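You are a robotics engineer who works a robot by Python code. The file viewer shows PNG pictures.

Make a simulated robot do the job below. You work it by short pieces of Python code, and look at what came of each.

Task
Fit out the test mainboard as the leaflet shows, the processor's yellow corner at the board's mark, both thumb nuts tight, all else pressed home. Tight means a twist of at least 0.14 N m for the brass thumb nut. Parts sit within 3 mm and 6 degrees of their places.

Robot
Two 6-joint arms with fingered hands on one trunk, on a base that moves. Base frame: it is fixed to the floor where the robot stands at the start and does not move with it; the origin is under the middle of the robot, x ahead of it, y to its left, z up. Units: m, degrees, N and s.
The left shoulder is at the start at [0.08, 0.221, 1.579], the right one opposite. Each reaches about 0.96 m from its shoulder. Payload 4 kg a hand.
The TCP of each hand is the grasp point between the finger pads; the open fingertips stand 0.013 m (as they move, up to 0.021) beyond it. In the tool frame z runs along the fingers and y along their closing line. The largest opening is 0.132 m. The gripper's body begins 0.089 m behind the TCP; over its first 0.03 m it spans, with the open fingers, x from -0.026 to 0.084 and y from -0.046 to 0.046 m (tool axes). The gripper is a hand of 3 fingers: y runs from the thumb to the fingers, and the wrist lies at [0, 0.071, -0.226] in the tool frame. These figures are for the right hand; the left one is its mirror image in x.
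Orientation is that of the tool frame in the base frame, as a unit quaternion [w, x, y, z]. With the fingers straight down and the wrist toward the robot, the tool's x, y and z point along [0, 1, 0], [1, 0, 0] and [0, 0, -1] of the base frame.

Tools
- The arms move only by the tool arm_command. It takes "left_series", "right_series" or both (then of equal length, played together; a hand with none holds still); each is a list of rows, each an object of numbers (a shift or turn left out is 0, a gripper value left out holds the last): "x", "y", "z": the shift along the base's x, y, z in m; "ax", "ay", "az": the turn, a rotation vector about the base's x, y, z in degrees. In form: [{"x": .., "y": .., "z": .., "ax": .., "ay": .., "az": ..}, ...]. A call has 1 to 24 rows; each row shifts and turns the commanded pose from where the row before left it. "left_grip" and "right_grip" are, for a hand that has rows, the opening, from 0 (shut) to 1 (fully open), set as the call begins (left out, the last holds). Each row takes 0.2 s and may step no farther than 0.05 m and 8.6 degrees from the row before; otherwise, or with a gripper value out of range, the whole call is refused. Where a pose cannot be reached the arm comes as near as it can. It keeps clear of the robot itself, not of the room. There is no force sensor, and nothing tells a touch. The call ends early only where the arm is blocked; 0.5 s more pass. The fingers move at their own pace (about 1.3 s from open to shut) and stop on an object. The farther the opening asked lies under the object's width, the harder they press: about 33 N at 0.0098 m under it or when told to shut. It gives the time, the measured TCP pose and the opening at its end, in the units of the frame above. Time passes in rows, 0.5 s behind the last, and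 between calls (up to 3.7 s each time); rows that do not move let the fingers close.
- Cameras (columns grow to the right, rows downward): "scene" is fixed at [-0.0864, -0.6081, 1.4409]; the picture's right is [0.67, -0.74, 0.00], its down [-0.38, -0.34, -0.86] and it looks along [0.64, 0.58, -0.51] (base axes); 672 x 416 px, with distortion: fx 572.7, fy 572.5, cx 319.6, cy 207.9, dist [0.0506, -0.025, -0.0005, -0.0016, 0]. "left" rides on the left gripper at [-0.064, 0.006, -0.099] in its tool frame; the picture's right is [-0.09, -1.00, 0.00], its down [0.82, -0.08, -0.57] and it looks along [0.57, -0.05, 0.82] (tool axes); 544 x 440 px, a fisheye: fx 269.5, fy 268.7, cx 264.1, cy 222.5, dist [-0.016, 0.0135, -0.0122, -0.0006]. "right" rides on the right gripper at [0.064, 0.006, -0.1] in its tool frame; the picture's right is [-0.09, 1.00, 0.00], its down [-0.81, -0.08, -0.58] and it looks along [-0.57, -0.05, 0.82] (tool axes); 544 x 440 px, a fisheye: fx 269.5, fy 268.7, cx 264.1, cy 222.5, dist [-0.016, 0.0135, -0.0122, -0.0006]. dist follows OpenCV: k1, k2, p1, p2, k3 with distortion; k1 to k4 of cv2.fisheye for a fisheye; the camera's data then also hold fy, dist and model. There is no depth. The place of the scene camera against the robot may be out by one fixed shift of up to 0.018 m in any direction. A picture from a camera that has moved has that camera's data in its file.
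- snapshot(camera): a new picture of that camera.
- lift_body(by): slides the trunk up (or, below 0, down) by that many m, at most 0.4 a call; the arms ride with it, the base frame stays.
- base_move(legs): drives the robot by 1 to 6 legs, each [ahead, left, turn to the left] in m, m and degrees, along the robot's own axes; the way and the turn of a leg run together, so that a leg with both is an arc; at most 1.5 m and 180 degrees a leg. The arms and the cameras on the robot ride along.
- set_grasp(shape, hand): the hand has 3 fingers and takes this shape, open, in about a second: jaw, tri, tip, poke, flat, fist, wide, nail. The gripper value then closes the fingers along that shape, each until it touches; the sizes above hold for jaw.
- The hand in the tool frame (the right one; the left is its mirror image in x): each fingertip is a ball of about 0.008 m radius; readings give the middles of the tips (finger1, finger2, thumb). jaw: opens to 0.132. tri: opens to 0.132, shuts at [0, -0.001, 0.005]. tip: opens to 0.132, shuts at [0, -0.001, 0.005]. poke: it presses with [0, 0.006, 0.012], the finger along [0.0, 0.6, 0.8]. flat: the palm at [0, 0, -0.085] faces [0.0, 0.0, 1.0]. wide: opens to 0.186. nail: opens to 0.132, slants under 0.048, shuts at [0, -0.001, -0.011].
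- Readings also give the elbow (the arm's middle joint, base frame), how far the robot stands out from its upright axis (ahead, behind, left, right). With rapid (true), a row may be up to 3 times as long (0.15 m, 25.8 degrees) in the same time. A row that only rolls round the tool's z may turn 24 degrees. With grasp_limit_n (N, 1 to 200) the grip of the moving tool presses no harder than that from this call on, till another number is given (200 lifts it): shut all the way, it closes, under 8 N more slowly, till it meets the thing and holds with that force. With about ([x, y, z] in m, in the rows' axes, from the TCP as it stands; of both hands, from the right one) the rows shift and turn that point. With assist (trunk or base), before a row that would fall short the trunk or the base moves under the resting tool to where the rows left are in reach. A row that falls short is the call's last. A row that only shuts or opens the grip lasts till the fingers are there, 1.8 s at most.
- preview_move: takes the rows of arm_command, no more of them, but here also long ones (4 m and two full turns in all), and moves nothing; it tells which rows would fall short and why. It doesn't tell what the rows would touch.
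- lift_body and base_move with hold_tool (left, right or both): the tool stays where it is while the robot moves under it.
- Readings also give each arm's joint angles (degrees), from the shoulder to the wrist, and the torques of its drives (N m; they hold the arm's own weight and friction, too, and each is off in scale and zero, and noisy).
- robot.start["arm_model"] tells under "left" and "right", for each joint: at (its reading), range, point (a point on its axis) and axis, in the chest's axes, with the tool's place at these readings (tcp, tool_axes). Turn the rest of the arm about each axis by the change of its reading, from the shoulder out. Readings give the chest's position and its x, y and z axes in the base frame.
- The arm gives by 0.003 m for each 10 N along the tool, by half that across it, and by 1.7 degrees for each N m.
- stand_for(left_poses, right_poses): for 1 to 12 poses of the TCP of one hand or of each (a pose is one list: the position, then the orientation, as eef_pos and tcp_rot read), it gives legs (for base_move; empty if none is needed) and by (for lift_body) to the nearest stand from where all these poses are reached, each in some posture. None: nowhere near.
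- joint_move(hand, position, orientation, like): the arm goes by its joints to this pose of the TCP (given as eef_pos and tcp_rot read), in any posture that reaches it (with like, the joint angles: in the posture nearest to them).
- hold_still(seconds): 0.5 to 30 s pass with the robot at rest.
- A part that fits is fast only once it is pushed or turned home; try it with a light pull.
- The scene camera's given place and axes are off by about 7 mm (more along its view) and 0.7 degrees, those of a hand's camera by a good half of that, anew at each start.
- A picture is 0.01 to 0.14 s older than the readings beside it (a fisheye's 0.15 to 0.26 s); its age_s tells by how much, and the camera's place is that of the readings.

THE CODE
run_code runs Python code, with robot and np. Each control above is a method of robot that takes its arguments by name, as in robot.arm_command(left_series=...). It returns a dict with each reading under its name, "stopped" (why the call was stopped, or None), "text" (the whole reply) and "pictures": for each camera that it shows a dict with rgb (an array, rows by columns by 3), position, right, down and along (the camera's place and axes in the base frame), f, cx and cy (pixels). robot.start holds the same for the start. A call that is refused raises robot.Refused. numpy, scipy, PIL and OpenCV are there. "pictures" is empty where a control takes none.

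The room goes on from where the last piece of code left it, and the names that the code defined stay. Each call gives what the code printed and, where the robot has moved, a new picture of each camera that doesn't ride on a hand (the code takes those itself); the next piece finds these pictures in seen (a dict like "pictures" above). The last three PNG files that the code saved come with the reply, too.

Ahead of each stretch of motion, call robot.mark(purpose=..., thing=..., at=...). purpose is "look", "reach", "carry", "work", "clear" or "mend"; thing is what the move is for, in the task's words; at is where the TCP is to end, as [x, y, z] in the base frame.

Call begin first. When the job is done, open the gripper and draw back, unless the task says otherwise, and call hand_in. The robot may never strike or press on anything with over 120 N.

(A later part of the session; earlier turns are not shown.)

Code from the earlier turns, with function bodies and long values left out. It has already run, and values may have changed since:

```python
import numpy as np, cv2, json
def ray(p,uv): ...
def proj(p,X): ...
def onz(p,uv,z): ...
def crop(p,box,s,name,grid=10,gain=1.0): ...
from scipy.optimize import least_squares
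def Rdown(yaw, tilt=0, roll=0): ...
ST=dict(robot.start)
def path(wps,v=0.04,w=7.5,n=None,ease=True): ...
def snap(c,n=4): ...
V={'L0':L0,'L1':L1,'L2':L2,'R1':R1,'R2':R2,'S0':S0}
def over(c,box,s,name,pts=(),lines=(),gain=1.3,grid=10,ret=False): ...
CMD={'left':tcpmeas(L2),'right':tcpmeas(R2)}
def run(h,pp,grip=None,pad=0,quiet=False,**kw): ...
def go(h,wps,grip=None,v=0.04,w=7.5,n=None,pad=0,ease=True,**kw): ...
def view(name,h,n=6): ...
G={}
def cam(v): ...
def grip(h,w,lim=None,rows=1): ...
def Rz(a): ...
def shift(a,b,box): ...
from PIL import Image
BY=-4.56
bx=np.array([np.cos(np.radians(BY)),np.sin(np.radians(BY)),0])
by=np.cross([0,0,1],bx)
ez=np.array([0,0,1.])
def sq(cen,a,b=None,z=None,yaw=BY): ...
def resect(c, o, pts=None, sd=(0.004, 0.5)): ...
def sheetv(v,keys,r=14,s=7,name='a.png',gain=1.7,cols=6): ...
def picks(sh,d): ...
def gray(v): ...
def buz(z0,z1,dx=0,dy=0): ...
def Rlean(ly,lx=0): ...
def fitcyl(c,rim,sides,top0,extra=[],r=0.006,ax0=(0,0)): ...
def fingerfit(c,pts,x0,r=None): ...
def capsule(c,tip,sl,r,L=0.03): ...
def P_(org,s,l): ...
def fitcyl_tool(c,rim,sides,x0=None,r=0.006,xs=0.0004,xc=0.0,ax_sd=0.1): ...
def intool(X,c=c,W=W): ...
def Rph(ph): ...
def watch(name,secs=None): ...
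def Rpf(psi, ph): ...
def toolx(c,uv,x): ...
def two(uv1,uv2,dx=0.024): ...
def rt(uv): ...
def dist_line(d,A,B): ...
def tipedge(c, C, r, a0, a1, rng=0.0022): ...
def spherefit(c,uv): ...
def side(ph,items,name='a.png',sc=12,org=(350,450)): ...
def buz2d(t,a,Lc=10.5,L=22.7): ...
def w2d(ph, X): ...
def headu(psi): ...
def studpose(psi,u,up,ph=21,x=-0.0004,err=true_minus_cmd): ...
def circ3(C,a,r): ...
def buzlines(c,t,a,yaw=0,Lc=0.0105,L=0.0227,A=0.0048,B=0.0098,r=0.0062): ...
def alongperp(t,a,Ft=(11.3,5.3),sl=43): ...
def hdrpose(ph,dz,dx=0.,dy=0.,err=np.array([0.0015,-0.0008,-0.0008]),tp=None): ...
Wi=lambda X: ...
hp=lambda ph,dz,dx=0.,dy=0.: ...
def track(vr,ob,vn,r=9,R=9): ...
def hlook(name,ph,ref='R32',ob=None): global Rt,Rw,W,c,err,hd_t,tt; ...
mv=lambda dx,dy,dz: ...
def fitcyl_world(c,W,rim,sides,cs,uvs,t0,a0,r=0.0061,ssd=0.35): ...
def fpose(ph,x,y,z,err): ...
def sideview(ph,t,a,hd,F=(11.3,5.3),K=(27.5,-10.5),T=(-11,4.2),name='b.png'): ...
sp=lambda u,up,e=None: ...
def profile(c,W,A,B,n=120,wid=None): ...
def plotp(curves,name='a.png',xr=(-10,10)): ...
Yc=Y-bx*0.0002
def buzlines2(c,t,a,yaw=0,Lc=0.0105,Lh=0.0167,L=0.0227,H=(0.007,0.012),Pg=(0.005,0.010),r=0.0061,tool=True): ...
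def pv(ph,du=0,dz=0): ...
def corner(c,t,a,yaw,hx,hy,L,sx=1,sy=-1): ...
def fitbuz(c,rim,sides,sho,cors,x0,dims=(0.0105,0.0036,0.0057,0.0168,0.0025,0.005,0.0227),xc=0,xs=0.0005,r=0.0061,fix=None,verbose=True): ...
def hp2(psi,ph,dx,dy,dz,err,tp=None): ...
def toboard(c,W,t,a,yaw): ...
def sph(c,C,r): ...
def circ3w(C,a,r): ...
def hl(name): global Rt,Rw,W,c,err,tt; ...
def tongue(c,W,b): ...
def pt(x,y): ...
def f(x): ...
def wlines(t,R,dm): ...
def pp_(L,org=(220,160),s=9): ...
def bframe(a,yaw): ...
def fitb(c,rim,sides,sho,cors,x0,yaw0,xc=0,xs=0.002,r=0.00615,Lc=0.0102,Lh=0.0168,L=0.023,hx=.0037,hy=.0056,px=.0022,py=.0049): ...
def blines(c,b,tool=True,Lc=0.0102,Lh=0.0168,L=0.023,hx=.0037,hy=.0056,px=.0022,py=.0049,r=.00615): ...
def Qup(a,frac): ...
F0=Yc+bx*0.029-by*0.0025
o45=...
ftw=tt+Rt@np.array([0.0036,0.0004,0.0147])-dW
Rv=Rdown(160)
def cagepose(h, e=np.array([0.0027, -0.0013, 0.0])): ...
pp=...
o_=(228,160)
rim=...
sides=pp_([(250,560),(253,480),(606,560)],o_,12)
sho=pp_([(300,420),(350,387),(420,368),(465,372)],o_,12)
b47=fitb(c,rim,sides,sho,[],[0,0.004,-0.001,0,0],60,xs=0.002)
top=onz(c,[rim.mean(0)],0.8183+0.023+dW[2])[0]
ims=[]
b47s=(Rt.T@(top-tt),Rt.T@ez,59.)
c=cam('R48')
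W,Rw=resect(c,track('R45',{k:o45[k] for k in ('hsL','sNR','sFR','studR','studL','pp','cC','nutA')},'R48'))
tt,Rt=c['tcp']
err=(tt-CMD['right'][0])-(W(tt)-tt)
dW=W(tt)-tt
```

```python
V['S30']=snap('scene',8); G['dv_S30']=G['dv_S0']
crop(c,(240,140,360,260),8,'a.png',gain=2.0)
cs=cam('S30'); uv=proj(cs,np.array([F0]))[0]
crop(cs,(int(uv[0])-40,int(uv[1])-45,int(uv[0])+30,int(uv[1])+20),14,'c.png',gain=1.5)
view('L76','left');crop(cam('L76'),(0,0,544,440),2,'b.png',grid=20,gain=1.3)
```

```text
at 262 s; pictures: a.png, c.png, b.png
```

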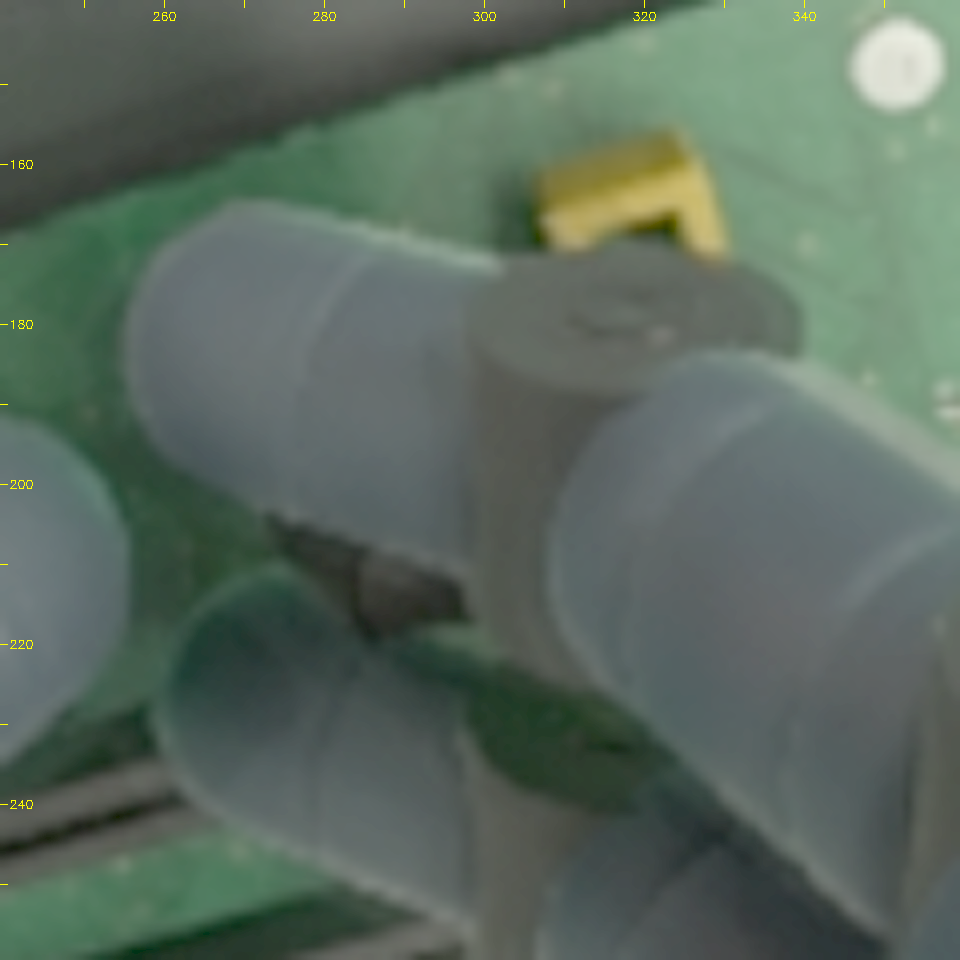

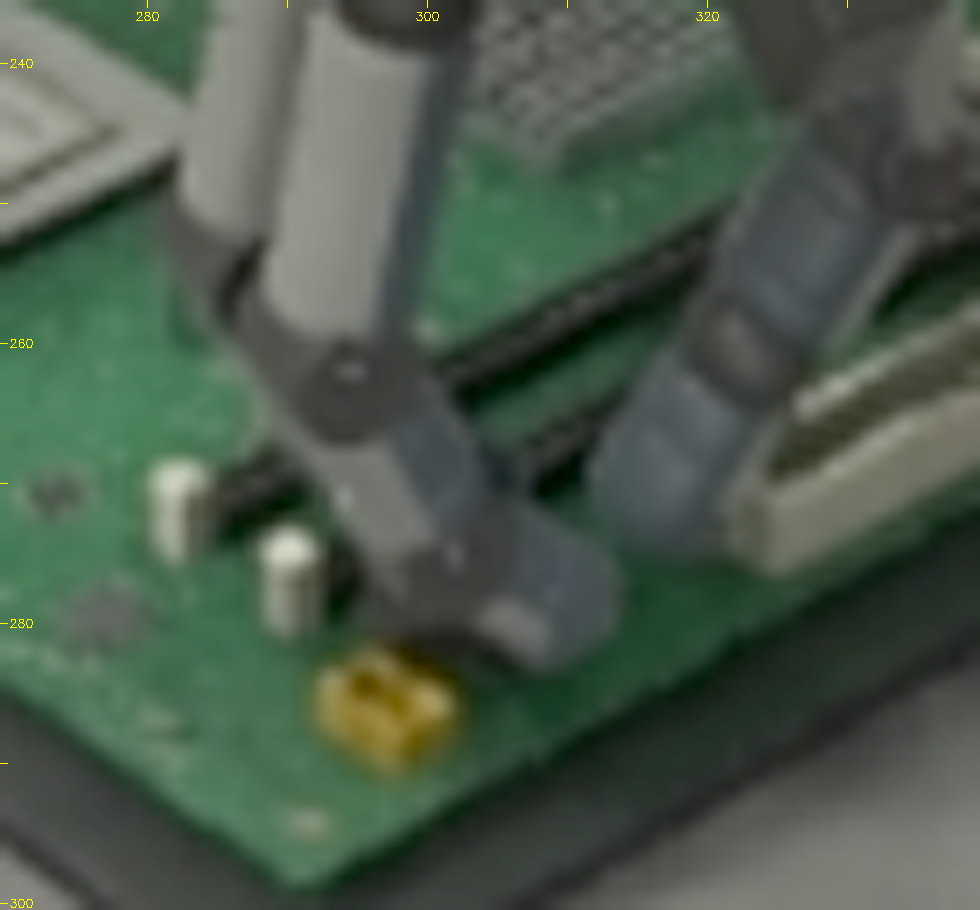

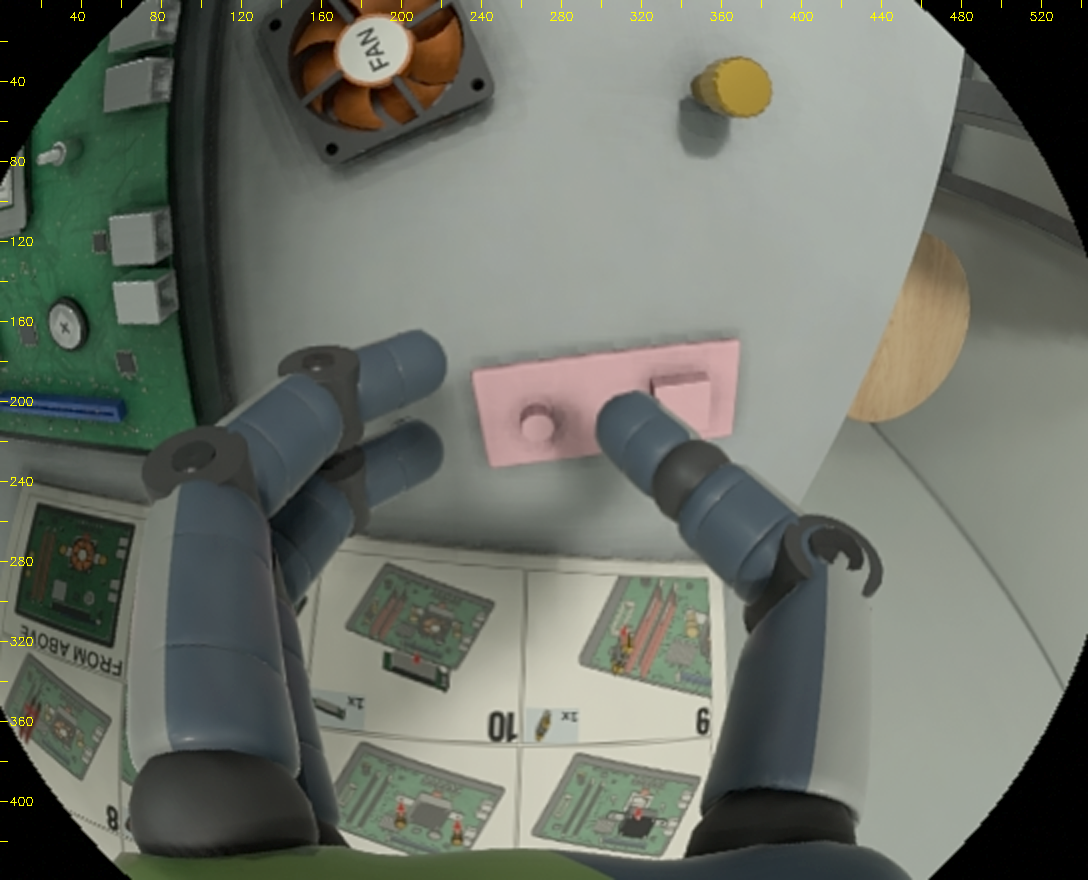

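```python
for k,p in V.items():
    if 'st' in p and p['cam'] in('left','right'):
        h=p['cam'];s=p['st']
        print(k,'t%.0f'%s['time'],'w%.4f'%s[h+'_width'],(np.array(s[h+'_fingertips'])*1e3).round(0).astype(int).tolist())
print([k for k in ST.keys()])
for uv in [(290,214),(278,208),(273,204),(297,216)]:
    print(uv,(Rz(-BY)@(onz(c,[uv],0.8183+0.007+dW[2])[0]-dW-Yc)*1e3).round(1))
```

```text
L0 t0 w0.1321 [[-12, 75, 5], [12, 74, 5], [0, -76, 4]]
L1 t4 w0.1321 [[-12, 75, 5], [12, 74, 5], [0, -76, 4]]
L2 t7 w0.1321 [[-12, 75, 5], [12, 74, 5], [0, -76, 4]]
R1 t4 w0.1320 [[11, 73, 5], [-12, 74, 5], [0, -76, 4]]
R2 t7 w0.1320 [[11, 73, 5], [-12, 74, 5], [0, -76, 4]]
L3 t9 w0.0705 [[-12, 43, 6], [12, 43, 6], [1, -43, 4]]
L4 t12 w0.0557 [[-12, 36, 5], [12, 36, 6], [0, -38, 4]]
L5c t14 w0.0557 [[-12, 36, 5], [12, 36, 6], [0, -38, 4]]
L6 t16 w0.0329 [[-12, 24, 5], [12, 24, 5], [0, -23, 3]]
L7 t18 w0.0099 [[-12, 15, 5], [12, 6, 5], [0, -15, 5]]
L8 t19 w0.0514 [[-12, 34, 5], [12, 34, 5], [0, -35, 4]]
L9 t22 w0.0354 [[-11, 25, 5], [12, 25, 6], [0, -25, 3]]
L10 t24 w0.0150 [[-12, 12, 4], [12, 12, 3], [0, -14, 3]]
L11 t30 w0.0465 [[-12, 31, -10], [12, 32, -11], [0, -32, -12]]
L12 t31 w0.0473 [[-12, 31, -10], [12, 32, -11], [0, -33, -12]]
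L13 t33 w0.0316 [[-12, 22, -10], [12, 25, -11], [0, -23, -12]]
L14 t35 w0.0000 [[-12, 6, -10], [12, 6, -11], [0, -7, -12]]
L15 t37 w0.0459 [[-12, 31, -10], [12, 31, -10], [0, -32, -12]]
L16 t38 w0.0458 [[-12, 31, -10], [12, 31, -10], [0, -32, -12]]
L17 t39 w0.0469 [[-12, 31, -10], [12, 31, -11], [1, -33, -12]]
L18 t40 w0.0474 [[-12, 31, -10], [12, 33, -11], [1, -33, -12]]
L19 t41 w0.0475 [[-12, 31, -10], [12, 33, -11], [1, -33, -12]]
L20 t47 w0.0475 [[-12, 31, -10], [12, 31, -11], [0, -33, -11]]
L21 t48 w0.0471 [[-12, 31, -10], [12, 31, -11], [0, -33, -12]]
L22 t49 w0.0378 [[-12, 22, -11], [12, 22, -11], [0, -33, -12]]
L23 t50 w0.0329 [[-12, 15, -11], [12, 19, -11], [0, -33, -12]]
L24 t50 w0.0295 [[-12, 7, -11], [12, 20, -11], [0, -33, -12]]
L25 t54 w0.0469 [[-13, 32, -11], [12, 31, -11], [0, -33, -12]]
L26 t56 w0.0478 [[-13, 32, -11], [12, 31, -11], [0, -33, -12]]
L27 t65 w0.0355 [[-12, 26, 5], [12, 27, 5], [1, -27, 4]]
L28 t67 w0.0364 [[-12, 26, 5], [12, 27, 5], [0, -26, 4]]
L29 t68 w0.0371 [[-12, 26, 5], [12, 27, 5], [0, -28, 5]]
L30 t71 w0.0370 [[-12, 26, 5], [12, 27, 5], [0, -27, 5]]
L31 t71 w0.0370 [[-12, 26, 5], [12, 27, 5], [0, -27, 5]]
L32 t72 w0.0368 [[-12, 26, 5], [12, 27, 5], [0, -27, 5]]
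L33 t74 w0.0370 [[-12, 26, 5], [12, 27, 5], [0, -27, 5]]
L34 t76 w0.0371 [[-12, 26, 5], [12, 27, 5], [0, -27, 5]]
L35 t79 w0.0375 [[-12, 26, 5], [12, 27, 5], [0, -27, 5]]
L36 t81 w0.0373 [[-12, 26, 5], [12, 27, 6], [0, -27, 5]]
L37 t83 w0.0250 [[-12, 21, 5], [12, 22, 5], [0, -17, 3]]
L38 t85 w0.0200 [[-12, 17, 5], [12, 18, 4], [1, -19, 5]]
L39 t88 w0.0201 [[-12, 17, 5], [12, 18, 4], [0, -19, 4]]
L40 t91 w0.0031 [[-12, 9, 4], [12, 9, 6], [0, -8, 3]]
L41 t94 w0.0026 [[-12, 9, 4], [12, 9, 6], [0, -8, 4]]
L42 t94 w0.0026 [[-12, 9, 4], [12, 9, 6], [0, -8, 4]]
L43 t96 w0.0026 [[-12, 9, 4], [12, 8, 5], [0, -8, 4]]
L44 t97 w0.0026 [[-12, 9, 4], [12, 10, 5], [0, -8, 4]]
L45 t100 w0.0147 [[-12, 15, 5], [13, 15, 6], [0, -16, 4]]
L46 t102 w0.0000 [[-12, 0, 3], [12, 0, 3], [0, 1, -1]]
L47 t107 w0.0000 [[-12, 0, 3], [12, 0, 3], [0, 1, -1]]
L48 t109 w0.0000 [[-12, 0, 3], [12, 0, 2], [0, 1, -1]]
R3 t109 w0.1320 [[11, 73, 5], [-12, 74, 5], [0, -76, 4]]
L49 t112 w0.1311 [[-12, 70, 7], [12, 67, 8], [0, -68, 7]]
L50 t115 w0.0198 [[-11, 18, -12], [12, 18, -10], [0, -19, -12]]
L51 t117 w0.0202 [[-11, 18, -12], [12, 18, -10], [0, -19, -12]]
L52 t119 w0.0087 [[-12, 12, -11], [12, 11, -10], [0, -13, -13]]
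L53 t120 w0.0074 [[-12, 12, -10], [11, 11, -11], [0, -13, -13]]
L54 t120 w0.0074 [[-12, 12, -10], [11, 11, -11], [0, -13, -13]]
L55 t124 w0.0002 [[-12, 4, -12], [11, 4, -11], [0, -6, -13]]
L56 t126 w0.0252 [[-12, 21, -11], [12, 21, -11], [0, -22, -12]]
L57 t128 w0.0252 [[-12, 21, -11], [12, 21, -11], [0, -22, -12]]
L58 t132 w0.0252 [[-12, 21, -11], [12, 21, -11], [0, -22, -12]]
L59 t133 w0.0254 [[-12, 21, -11], [12, 21, -11], [0, -21, -13]]
L60 t134 w0.0113 [[-12, 14, -11], [13, 14, -11], [-1, -14, -12]]
L61 t135 w0.0108 [[-12, 14, -11], [13, 14, -11], [-1, -14, -12]]
L62 t136 w0.0108 [[-12, 14, -11], [13, 14, -11], [-1, -14, -12]]
L63 t140 w0.0109 [[-12, 14, -11], [13, 14, -11], [-1, -14, -12]]
L64 t141 w0.0109 [[-12, 14, -11], [13, 14, -11], [-1, -14, -12]]
L65 t144 w0.0233 [[-12, 20, -11], [12, 20, -11], [0, -21, -12]]
L66 t147 w0.0337 [[-12, 25, -12], [12, 26, -11], [0, -26, -12]]
L67 t149 w0.1318 [[-12, 73, 5], [12, 74, 5], [0, -73, 4]]
L68 t151 w0.0774 [[-12, 44, 6], [12, 47, 5], [0, -48, 5]]
L69 t155 w0.0002 [[-13, -1, 1], [12, 0, 3], [0, 4, -1]]
L70 t156 w0.0441 [[-12, 29, 5], [12, 30, 6], [0, -31, 5]]
L71 t159 w0.0396 [[-12, 28, 6], [12, 27, 6], [0, -30, 4]]
L72 t165 w0.0388 [[-12, 28, 6], [12, 28, 6], [0, -30, 4]]
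L73 t169 w0.0399 [[-12, 28, 6], [12, 28, 5], [0, -30, 4]]
L74 t174 w0.0345 [[-12, 25, 5], [12, 25, 5], [-1, -26, 4]]
R4 t177 w0.0237 [[12, 19, 4], [-12, 18, 4], [0, -20, 4]]
R5 t180 w0.0051 [[12, 9, 5], [-12, 9, 4], [0, -10, 3]]
R6 t182 w0.0026 [[12, 9, 5], [-11, 9, 5], [0, -11, 4]]
R7 t185 w0.0022 [[12, 9, 6], [-11, 9, 6], [0, -11, 4]]
R8 t186 w0.0021 [[12, 9, 5], [-12, 8, 5], [0, -11, 4]]
R9 t187 w0.0021 [[12, 9, 5], [-12, 8, 5], [0, -11, 4]]
R10 t189 w0.0140 [[12, 15, 5], [-12, 15, 6], [-1, -16, 5]]
R11 t190 w0.0000 [[12, 0, 3], [-12, 1, 3], [0, 1, 0]]
R12 t192 w0.0000 [[12, 0, 2], [-12, -1, 2], [1, 3, 0]]
R13 t193 w0.0000 [[12, -2, 2], [-12, -1, 2], [0, 4, -2]]
R14 t195 w0.0250 [[12, 22, 5], [-12, 21, 5], [0, -22, 4]]
R15 t199 w0.0000 [[13, 1, 2], [-12, 2, 2], [0, -1, 0]]
L75 t199 w0.0345 [[-12, 25, 5], [12, 25, 5], [-1, -26, 4]]
R16 t201 w0.0273 [[12, 21, 6], [-11, 22, 4], [0, -22, 5]]
R17 t202 w0.0278 [[12, 22, 5], [-11, 22, 4], [0, -22, 5]]
R18 t204 w0.0050 [[12, 11, 5], [-12, 11, 7], [0, -12, 4]]
R19 t206 w0.0058 [[12, 11, 5], [-12, 11, 6], [0, -12, 4]]
R20 t208 w0.0000 [[12, 0, 2], [-12, 0, 2], [0, 1, -1]]
R21 t209 w0.0024 [[12, 3, 2], [-12, 3, 2], [0, -1, 0]]
R22 t210 w0.0011 [[12, 3, 2], [-12, 3, 3], [0, -2, 0]]
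R23 t214 w0.0025 [[12, 3, 2], [-12, 3, 3], [0, -2, 0]]
R24 t217 w0.0023 [[12, 2, 2], [-12, 3, 3], [0, -2, 0]]
R25 t220 w0.0057 [[12, 4, 0], [-11, 4, 2], [0, -1, 0]]
R26 t222 w0.0187 [[12, 16, 5], [-12, 17, 5], [0, -17, 3]]
R27 t225 w0.0079 [[11, 12, 5], [-12, 12, 5], [0, -11, 4]]
R28 t227 w0.0076 [[11, 12, 5], [-12, 12, 5], [0, -11, 4]]
R29 t229 w0.0066 [[11, 12, 5], [-12, 12, 5], [0, -11, 4]]
R30 t230 w0.0064 [[11, 12, 5], [-12, 12, 5], [0, -11, 4]]
R31 t233 w0.0064 [[11, 12, 5], [-12, 12, 5], [0, -11, 4]]
R32 t235 w0.0070 [[12, 10, 5], [-12, 12, 5], [0, -11, 4]]
R33 t236 w0.0060 [[11, 12, 6], [-12, 12, 5], [0, -11, 4]]
R34 t237 w0.0069 [[12, 12, 4], [-12, 12, 5], [0, -11, 4]]
R35 t240 w0.0069 [[12, 11, 5], [-12, 12, 5], [0, -11, 4]]
R36 t242 w0.0065 [[12, 11, 5], [-12, 12, 5], [0, -11, 4]]
R37 t243 w0.0065 [[12, 11, 5], [-12, 12, 5], [0, -11, 4]]
R38 t244 w0.0065 [[12, 11, 5], [-12, 12, 5], [0, -11, 4]]
R39 t248 w0.0065 [[12, 11, 5], [-12, 12, 5], [0, -11, 4]]
R40 t249 w0.0068 [[12, 11, 5], [-12, 11, 6], [0, -11, 4]]
R41 t250 w0.0068 [[12, 11, 5], [-12, 11, 5], [0, -11, 4]]
R42 t251 w0.0071 [[12, 11, 5], [-12, 11, 6], [0, -11, 4]]
R43 t252 w0.0071 [[12, 11, 5], [-12, 12, 6], [0, -11, 4]]
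R44 t254 w0.0074 [[12, 11, 5], [-12, 12, 6], [0, -11, 4]]
R45 t258 w0.0074 [[12, 11, 5], [-12, 12, 6], [0, -11, 4]]
R46 t259 w0.0074 [[12, 11, 5], [-12, 12, 6], [0, -11, 4]]
R47 t260 w0.0103 [[12, 13, 6], [-12, 14, 6], [0, -14, 4]]
R48 t262 w0.0025 [[12, 7, 5], [-12, 7, 4], [1, -8, 3]]
L76 t262 w0.0345 [[-12, 25, 5], [12, 25, 5], [-1, -26, 4]]
['stopped', 'text', 'time', 'left_eef_pos', 'left_tcp_rot', 'left_width', 'left_shape', 'left_fingertips', 'left_joint angles', 'left_joint torques', 'left_elbow', 'right_eef_pos', 'right_tcp_rot', 'right_width', 'right_shape', 'right_fingertips', 'right_joint angles', 'right_joint torques', 'right_elbow', 'trunk travel left (down, up)', 'robot x, y, heading', 'stands out', 'chest position', 'chest axes', 'pictures', 'arm_model', "left joints allow a turn about the tool's z of", "right joints allow a turn about the tool's z of"]
(290, 214) [20.9 14.4  0.7]
(278, 208) [25.4  8.8  0.7]
(273, 204) [26.9  5.7  0.7]
(297, 216) [17.9 16.9  0.7]
at 262 s; pictures: none, as the robot has not moved
```

```python
P=CMD['right'][0]+ez*0.028+by*0.008-bx*0.002
robot.mark(purpose='mend',thing='buzzer',at=[float(x) for x in P])
go('right',[mv(0,0,10)],n=1)
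go('right',[(P,Rv)],grip=0.05,n=2,pad=3)
view('R49','right');c=cam('R49')
V['S31']=snap('scene',8); G['dv_S31']=G['dv_S0']
crop(c,(0,0,544,440),2,'a.png',grid=20,gain=1.5)
uv=proj(c,(Yc+bx*0.02+by*0.008)[None])[0].round().astype(int);print(uv)
crop(c,(uv[0]-45,uv[1]-35,uv[0]+45,uv[1]+35),12,'b.png',gain=2.0)
cs=cam('S31'); uv=proj(cs,np.array([F0]))[0]
crop(cs,(int(uv[0])-35,int(uv[1])-30,int(uv[0])+25,int(uv[1])+20),16,'c.png',gain=1.7)
```

```text
right t262.8 at [ 0.4899 -0.0638  0.8521] err mm [ 2.6 -1.8  0.5] deg [ 0.19  0.13 -0.27] w 0.004 q [-39.7, -11.0, 0.0, 85.1, -40.5, -58.4, -103.0] tau [-0.93, 4.58, -2.28, 8.9, -0.36, 0.12, 0.35] stopped None
right t263.8 at [ 0.4867 -0.0563  0.8686] err mm [ 0.8 -2.5 -1. ] deg [ 0.19  0.13 -0.27] w 0.05 q [-41.2, -11.6, 0.0, 88.8, -39.7, -61.8, -104.1] tau [-0.65, 4.52, -2.38, 8.9, -0.41, 0.22, 0.31] stopped None
[273 171]
at 264 s; pictures: scene, a.png, b.png, c.png
```

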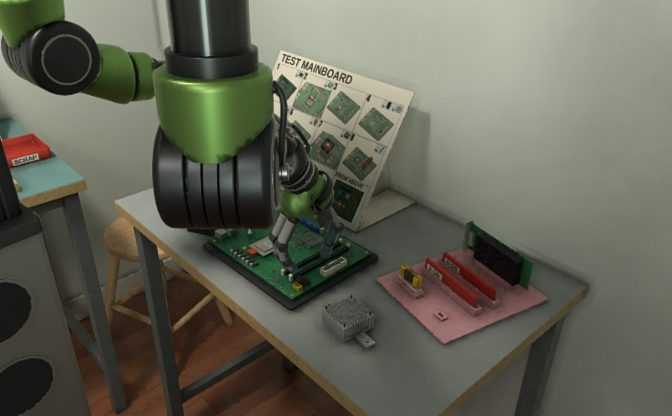

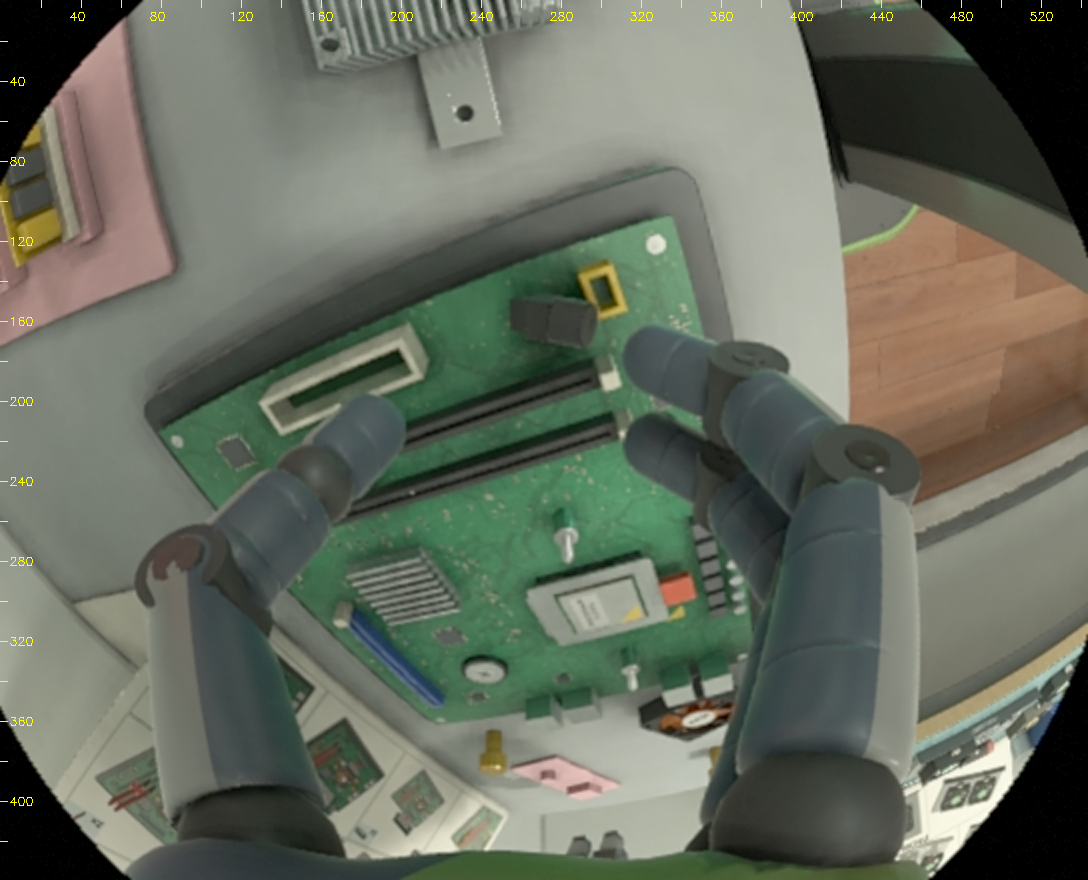

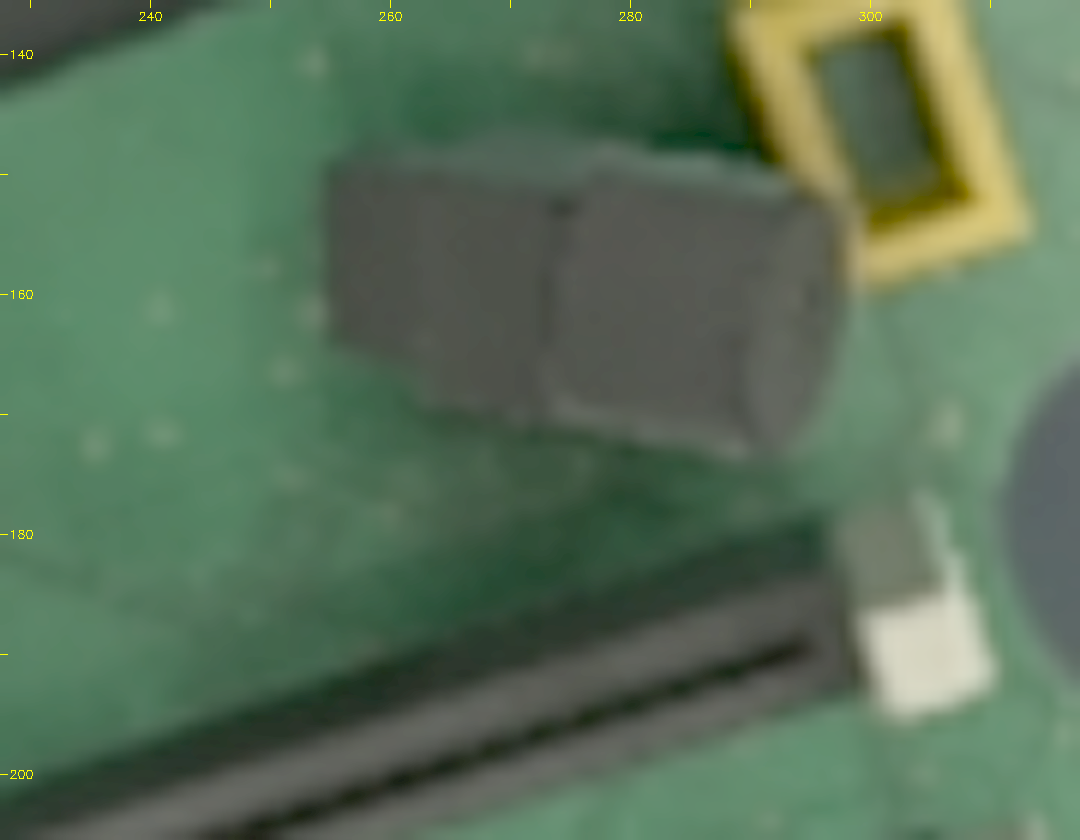

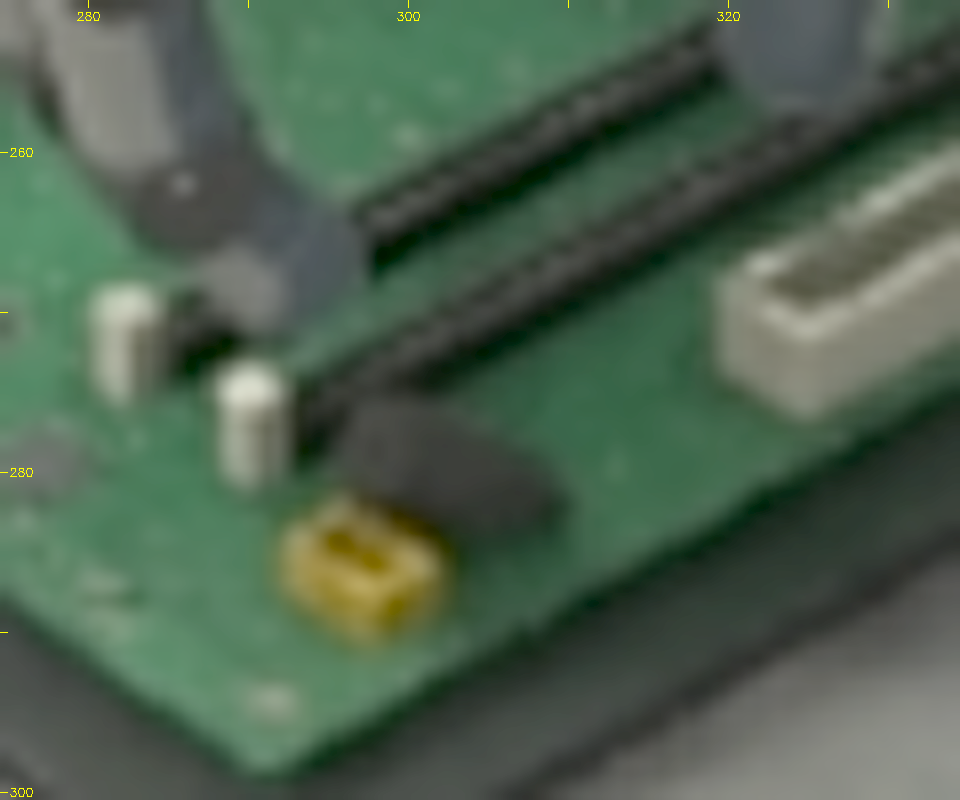

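```python
sh=sheetv('R49',['hsL','sNR','sFR','studR','studL','pp','cC','cD','cE','nutA','r1n','cF'],r=12,s=10,cols=6)
crop(c,(248,126,318,182),16,'b.png',gain=2.4)
```

```text
at 264 s; pictures: a.png, b.png
```

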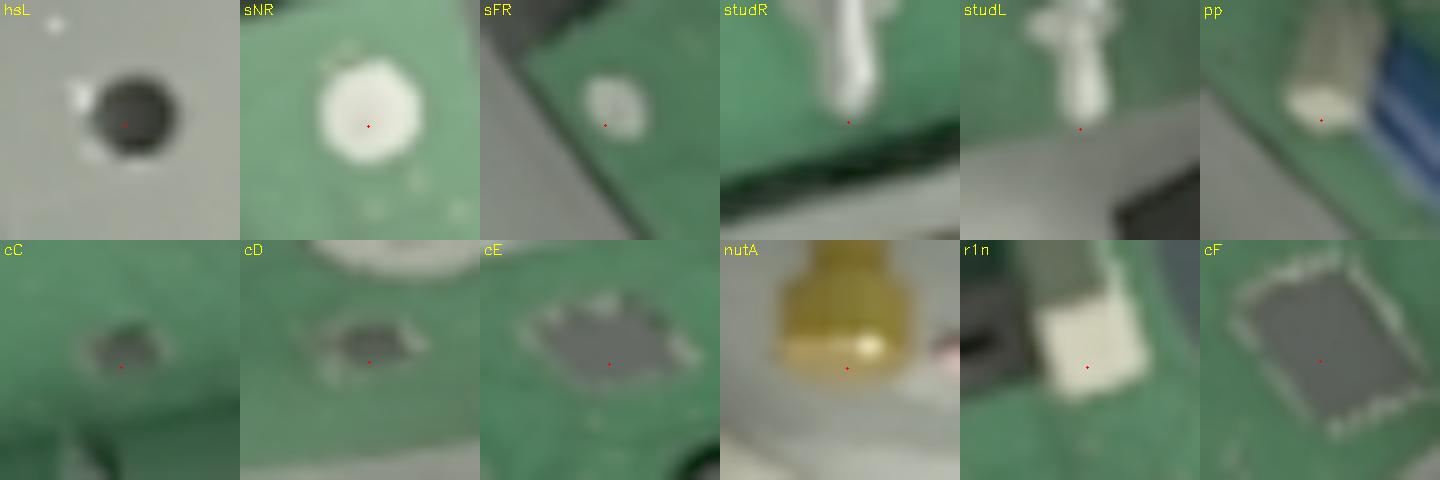

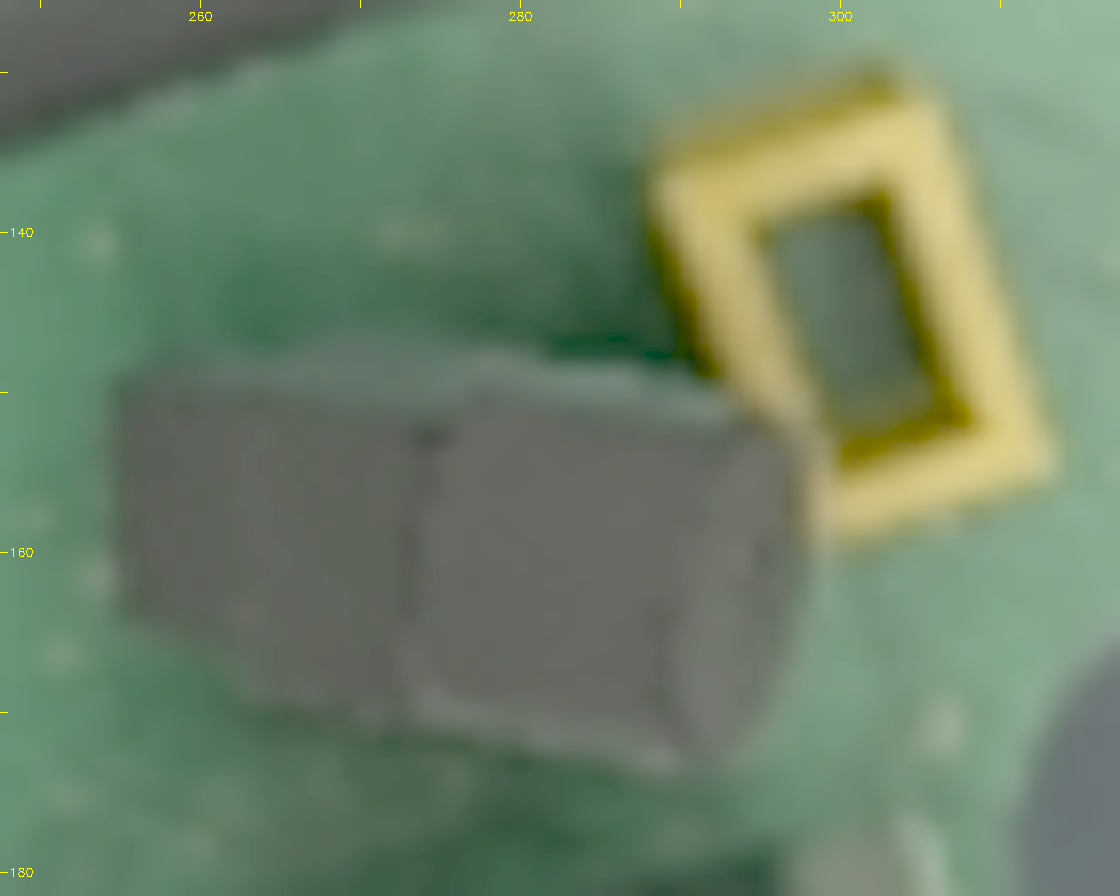

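```python
o49=picks(sh,{'hsL':(135,116),'sNR':(370,113),'sFR':(617,108),'studR':(850,108),'studL':(1086,113),'pp':(1320,107),'cC':(127,352),'cD':(372,343),'cE':(610,348),'nutA':(846,362),'r1n':(1093,346),'cF':(1333,346)})
W,Rw=resect(c,o49); tt,Rt=c['tcp']; err=(tt-CMD['right'][0])-(W(tt)-tt); print('err',(err*1e3).round(2)); dW=W(tt)-tt
o_=(248,126)
rim=pp_([(745,420),(790,440),(810,520),(800,620),(770,710),(715,765),(675,740),(665,650),(680,550),(710,460)],o_,16)
sides=pp_([(520,352),(650,372),(430,722),(650,765)],o_,16)
sho=pp_([(460,410),(420,500),(400,640)],o_,16)
tend=pp_([(113,385),(113,607)],o_,16)
def Bm(X): return (Rz(-BY)@(np.array(X)-Yc).T).T*1e3
def fitlie(c,W,rim,sides,sho,tend,x0,r=0.00615,Lc=0.0102,L=0.023,px=.0022):
    # x: top centre (map), heading of axis (foot->top), inclination, tongue half width ; lies on its wide face
    def un(x):
        h,i=np.radians(x[3]),np.radians(x[4]);a=np.array([np.cos(h)*np.cos(i),np.sin(h)*np.cos(i),np.sin(i)]);e=np.array([-np.sin(h),np.cos(h),0]);return x[:3],a,e,np.cross(a,e)
    o=c['position'];rr=ray(c,rim);rs=ray(c,sides);rh=ray(c,sho)
    def f(x):
        t,a,e,u=un(x);tw=W(t);res=[]
        for pts,C in((rim,t),(sho,t-Lc*a)):
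            th=np.linspace(0,2*np.pi,721);q=proj(c,W(C+r*(np.outer(np.cos(th),e)+np.outer(np.sin(th),u))))
            res+=[np.linalg.norm(q-p,axis=1).min()/0.5 for p in pts]
        for d in rs:
            n=np.cross(d,a);n/=np.linalg.norm(n);res.append((abs((tw-o)@n)-r)/0.0003)
        if len(tend):
            q=proj(c,W(np.array([t-L*a+px*u+s*x[5]*e for s in(-1,1)])));q=q[np.argsort(q[:,1])];res+=list(((q-tend)/0.8).ravel())
        res+=[((t-Lc*a-r*u)[2]-0.8183)/0.0003,((t-L*a-px*u)[2]-0.8183)/0.002]
        return np.array(res)
    s=least_squares(f,x0,x_scale=[1e-3]*3+[3,3,1e-3],diff_step=None);t,a,e,u=un(s.x)
    print('top',Bm(t).round(1),'foot',Bm(t-L*a).round(1),'heading %.1f incl %.1f tongue w %.1f'%(s.x[3],s.x[4],s.x[5]*2e3),'rms %.2f'%np.sqrt(np.mean(s.fun**2)),s.fun[-6:].round(1))
    return t,a,e,u
lie=fitlie(c,W,rim,sides,sho,tend,np.r_[Yc+bx*0.010+by*0.010+ez*0.002,150,15,0.0045])
DM2=(0.00615,0.0102,0.0168,0.023,.0036,.0055,.0022,.0045)
ls=wlines(lie[0],np.c_[lie[3],lie[2],lie[1]],DM2)
hdl=[W(np.array(sq(Yc,0.00295,0.0055))),W(np.array(sq(Yc,0.0046,0.0071)))]
over(c,(248,126,318,182),16,'a.png',lines=[W(np.array(l)) for l in ls]+hdl,gain=2.2)
over(cs,(282,265,322,295),24,'b.png',lines=[np.array(l) for l in ls]+[np.array(sq(Yc,0.0046,0.0071))],gain=1.8)
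```

```text
t [ 0.4859 -0.0558  0.8663] ypr [-0.03  0.    0.01] sd [0.22 0.19 0.39] [0.12 0.18 0.07] rms px 0.28
world seen shifted by mm [-0.59 -0.26 -1.45] {'hsL': [0.1, 0.0], 'sNR': [0.0, -0.0], 'sFR': [-0.2, 0.0], 'studR': [0.2, -0.6], 'studL': [-0.4, 0.1], 'pp': [0.6, -0.3], 'cC': [-0.3, 0.2], 'cD': [-0.0, 0.7], 'cE': [0.4, 0.2], 'nutA': [0.3, -0.4], 'r1n': [-0.2, 0.3], 'cF': [-0.4, -0.2]}
err [ 1.17 -1.47 -0.44]
top [7.3 6.1 4.2] foot [26.1 -0.9 -7. ] heading 154.9 incl 29.3 tongue w 8.8 rms 1.25 [ 1.3  0.1  1.7  0.1  0.8 -1.3]
at 264 s; pictures: a.png, b.png
```

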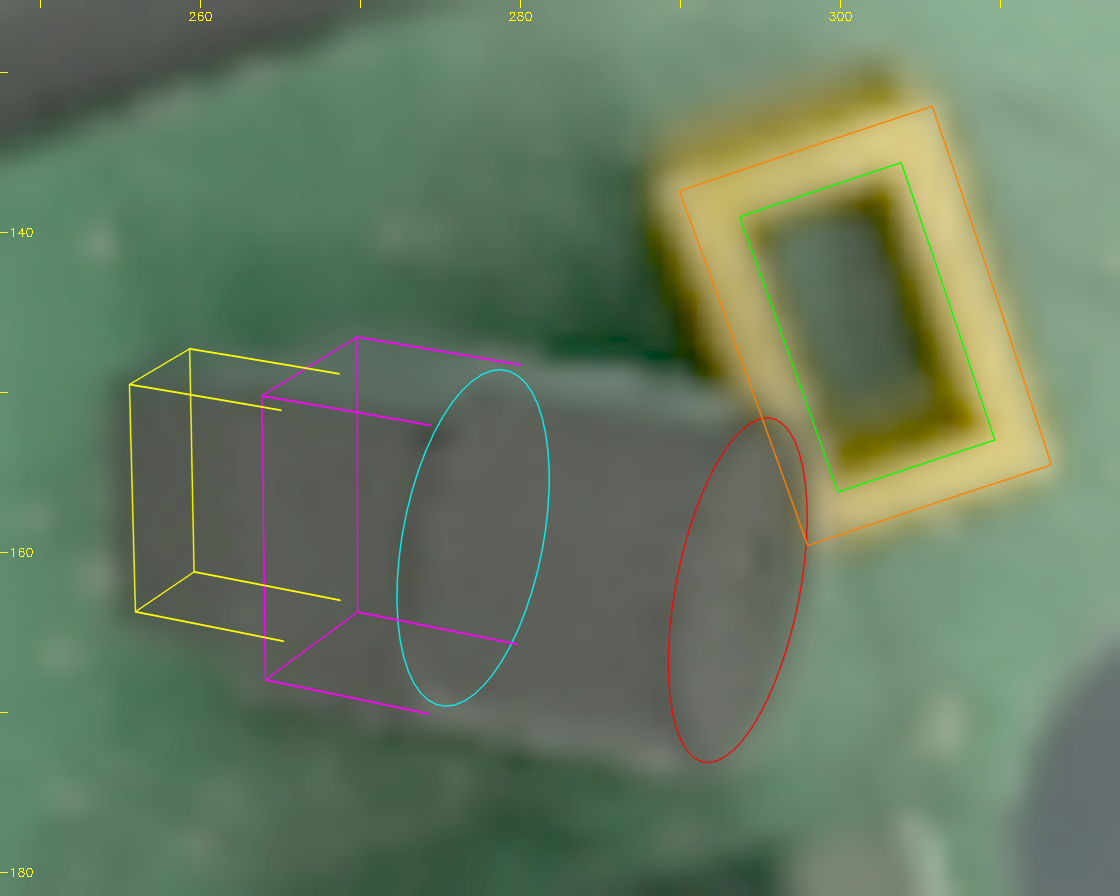

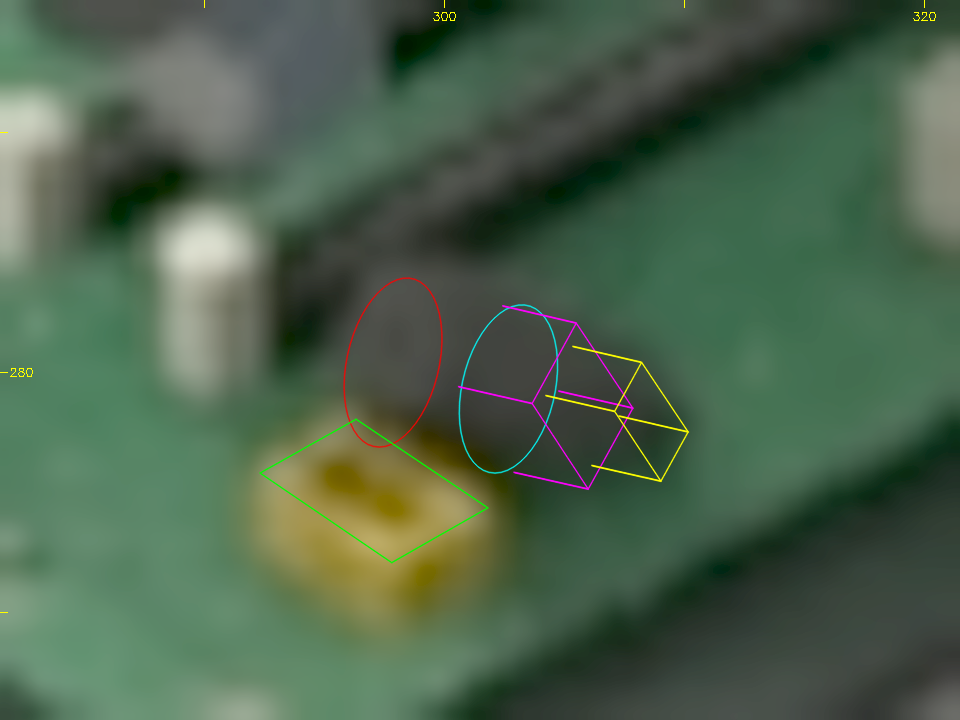

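```python
import linecache
ks=[k for k in linecache.cache if not k.endswith('.py')]
crop(c,(120,150,240,225),9,'a.png',gain=1.6)
def onB(c,W,uvs,z):
    # point on map plane z (absolute), returned in header-centred board mm
    out=[]
    for uv in uvs:
        d=W(Yc)-Yc
        for i in range(3):
            X=onz(c,[uv],z+d[2])[0]-d; d=W(X)-X
        out.append(Bm(X))
    return np.array(out).round(1)
print('RAM top near edge',onB(c,W,pp_([(860,567),(500,685),(100,815)],(228,136),12),0.825))
print('RAM wall base',onB(c,W,pp_([(835,505),(400,650),(0,785)],(228,136),12),0.8183))
print('groove',onB(c,W,pp_([(805,648),(400,785)],(228,136),12),0.825))
print('post top',onB(c,W,pp_([(860,612),(960,590),(993,685),(893,720)],(228,136),12),0.8293))
print('board edge',onB(c,W,[(228,143.5),(245,135.5),(334,107.5),(214,149)],0.8183))
lie2=fitlie(c,W,rim,sides,sho,tend,np.r_[lie[0],155,22,0.0045],px=0.002,L=0.0228)
print(ST['right_fingertips'])
```

```text
RAM top near edge [[ 8.5 21.4  0.4]
 [27.4 21.3  0.4]
 [49.2 20.8  0.4]]
RAM wall base [[ 8.8 21.1 -6.3]
 [32.7 20.9 -6.3]
 [55.6 20.6 -6.3]]
groove [[12.4 24.8  0.4]
 [34.2 24.9  0.4]]
post top [[ 9.1 21.5  4.7]
 [ 4.1 22.1  4.7]
 [ 4.1 27.7  4.7]
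 [ 9.3 27.9  4.7]]
board edge [[ 39.1 -14.7  -6.3]
 [ 28.1 -15.4  -6.3]
 [-24.9 -14.   -6.3]
 [ 48.1 -14.8  -6.3]]
top [7.3 6.1 4.2] foot [26.  -0.9 -6.8] heading 154.9 incl 28.9 tongue w 8.8 rms 1.31 [ 1.7  0.1  2.1  0.1  0.8 -1.1]
[[0.0121, 0.0328, 0.0051], [-0.012, 0.0325, 0.0048], [0.0003, -0.0352, 0.0039]]
at 264 s; pictures: a.png
```

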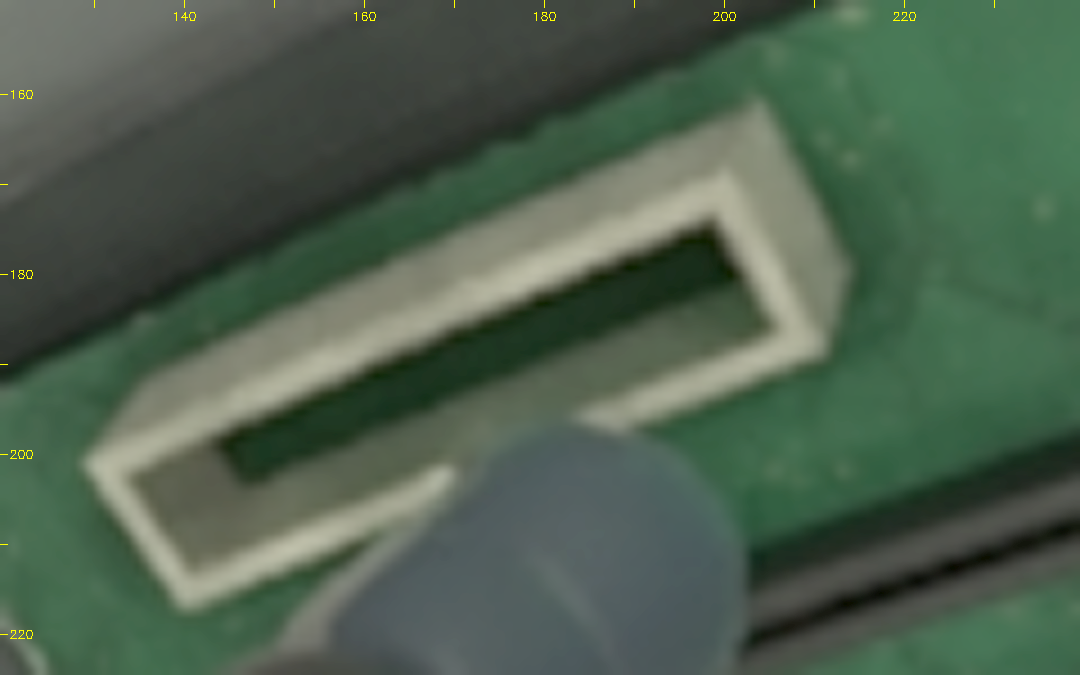

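```python
print('white base',onB(c,W,pp_([(757,100),(852,265)],(120,150),9),0.8183))
for z in (0.828,0.830): print('white top',onB(c,W,pp_([(727,172),(830,352),(190,612),(82,463)],(120,150),9),z))
def HB(x,y,z): return Yc+(bx*x+by*y+ez*z)/1e3
f2=np.array([-0.012,0.0325,0.0048]); errH=np.array([0.0025,-0.0015,0.0])
def f2pose(x,y,z,R=Rv): return (HB(x,y,z)-R@f2-errH,R)
inc=np.radians(24);hd_=np.radians(159.5);aB=np.array([np.cos(hd_)*np.cos(inc),np.sin(hd_)*np.cos(inc),np.sin(inc)])
topB=np.array([7.3,5.8,4.0]); zb=9.3
s_=(8.5-(zb-topB[2])*aB[2])/np.cos(inc); cont=topB[:2]+s_*np.array([np.cos(hd_),np.sin(hd_)]); print('ball at contact',cont)
u=np.array([np.cos(np.radians(-23)),np.sin(np.radians(-23))])
st=cont-3*u
print([Bm(f2pose(*st,zb)[0]+errH+Rv@np.array(t_)).round(1) for t_ in ST['right_fingertips']])
robot.mark(purpose='mend',thing='buzzer',at=f2pose(*(cont+11*u),zb)[0].tolist())
go('right',[f2pose(*(st-1*u),zb+12),f2pose(*st,zb+0.5)],v=0.012,pad=2)
view('R50','right');c=cam('R50')
def look(name,ref,ob):
    global c,W,Rw,tt,Rt,err,dW
    if name not in V: view(name,'right')
    c=cam(name);o=track(ref,ob,name);W,Rw=resect(c,o); tt,Rt=c['tcp']; err=(tt-CMD['right'][0])-(W(tt)-tt); dW=W(tt)-tt
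    print('err',(err*1e3).round(2),'tips',[Bm(tt+Rt@np.array(t_)-dW).round(1).tolist() for t_ in c['st']['right_fingertips']]); return o
o49b={k:o49[k] for k in ('hsL','sNR','sFR','studR','studL','pp','cC','cE','nutA','cF')}
o50=look('R50','R49',o49b)
ls=wlines(lie[0],np.c_[lie[3],lie[2],lie[1]],DM2)
uv=proj(c,W(lie[0])[None])[0].round().astype(int)
over(c,(uv[0]-60,uv[1]-35,uv[0]+40,uv[1]+35),11,'a.png',lines=[W(np.array(l)) for l in ls],gain=2.0)
```

```text
white base [[ 57.1 -10.6  -6.3]
 [ 56.6   3.1  -6.3]]
white top [[ 57.7  -9.7   3.4]
 [ 57.3   4.5   3.4]
 [112.7   4.5   3.4]
 [113.1  -9.7   3.4]]
white top [[ 56.9 -10.3   5.4]
 [ 56.6   3.7   5.4]
 [111.2   3.7   5.4]
 [111.6 -10.4   5.4]]
ball at contact [0.79509608 8.23208392]
[array([ -8.7, -13.7,   9. ]), array([-2. ,  9.4,  9.3]), array([ 60. , -20.5,  10.2])]
right t265.3 at [ 0.4832 -0.0712  0.8389] err mm [ 2.9 -1.2 -0.3] deg [ 0.19  0.13 -0.27] w 0.0501 q [-39.2, -11.8, 0.0, 83.6, -41.4, -56.4, -101.7] tau [-1.16, 3.96, -2.69, 7.12, -0.32, 0.19, 0.39] stopped None
t [ 0.4842 -0.0707  0.8382] ypr [-0.03 -0.06 -0.23] sd [0.22 0.22 1.52] [0.36 0.43 0.1 ] rms px 0.12
world seen shifted by mm [ 0.55  0.46 -0.39] {'hsL': [-0.0, -0.1], 'pp': [0.3, -0.0], 'cC': [-0.2, 0.1]}
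err [ 2.78 -1.68 -0.28] tips [[-8.4, -13.7, 9.3], [-1.6, 9.4, 9.7], [60.3, -20.8, 10.3]]
at 265 s; pictures: scene, a.png
```

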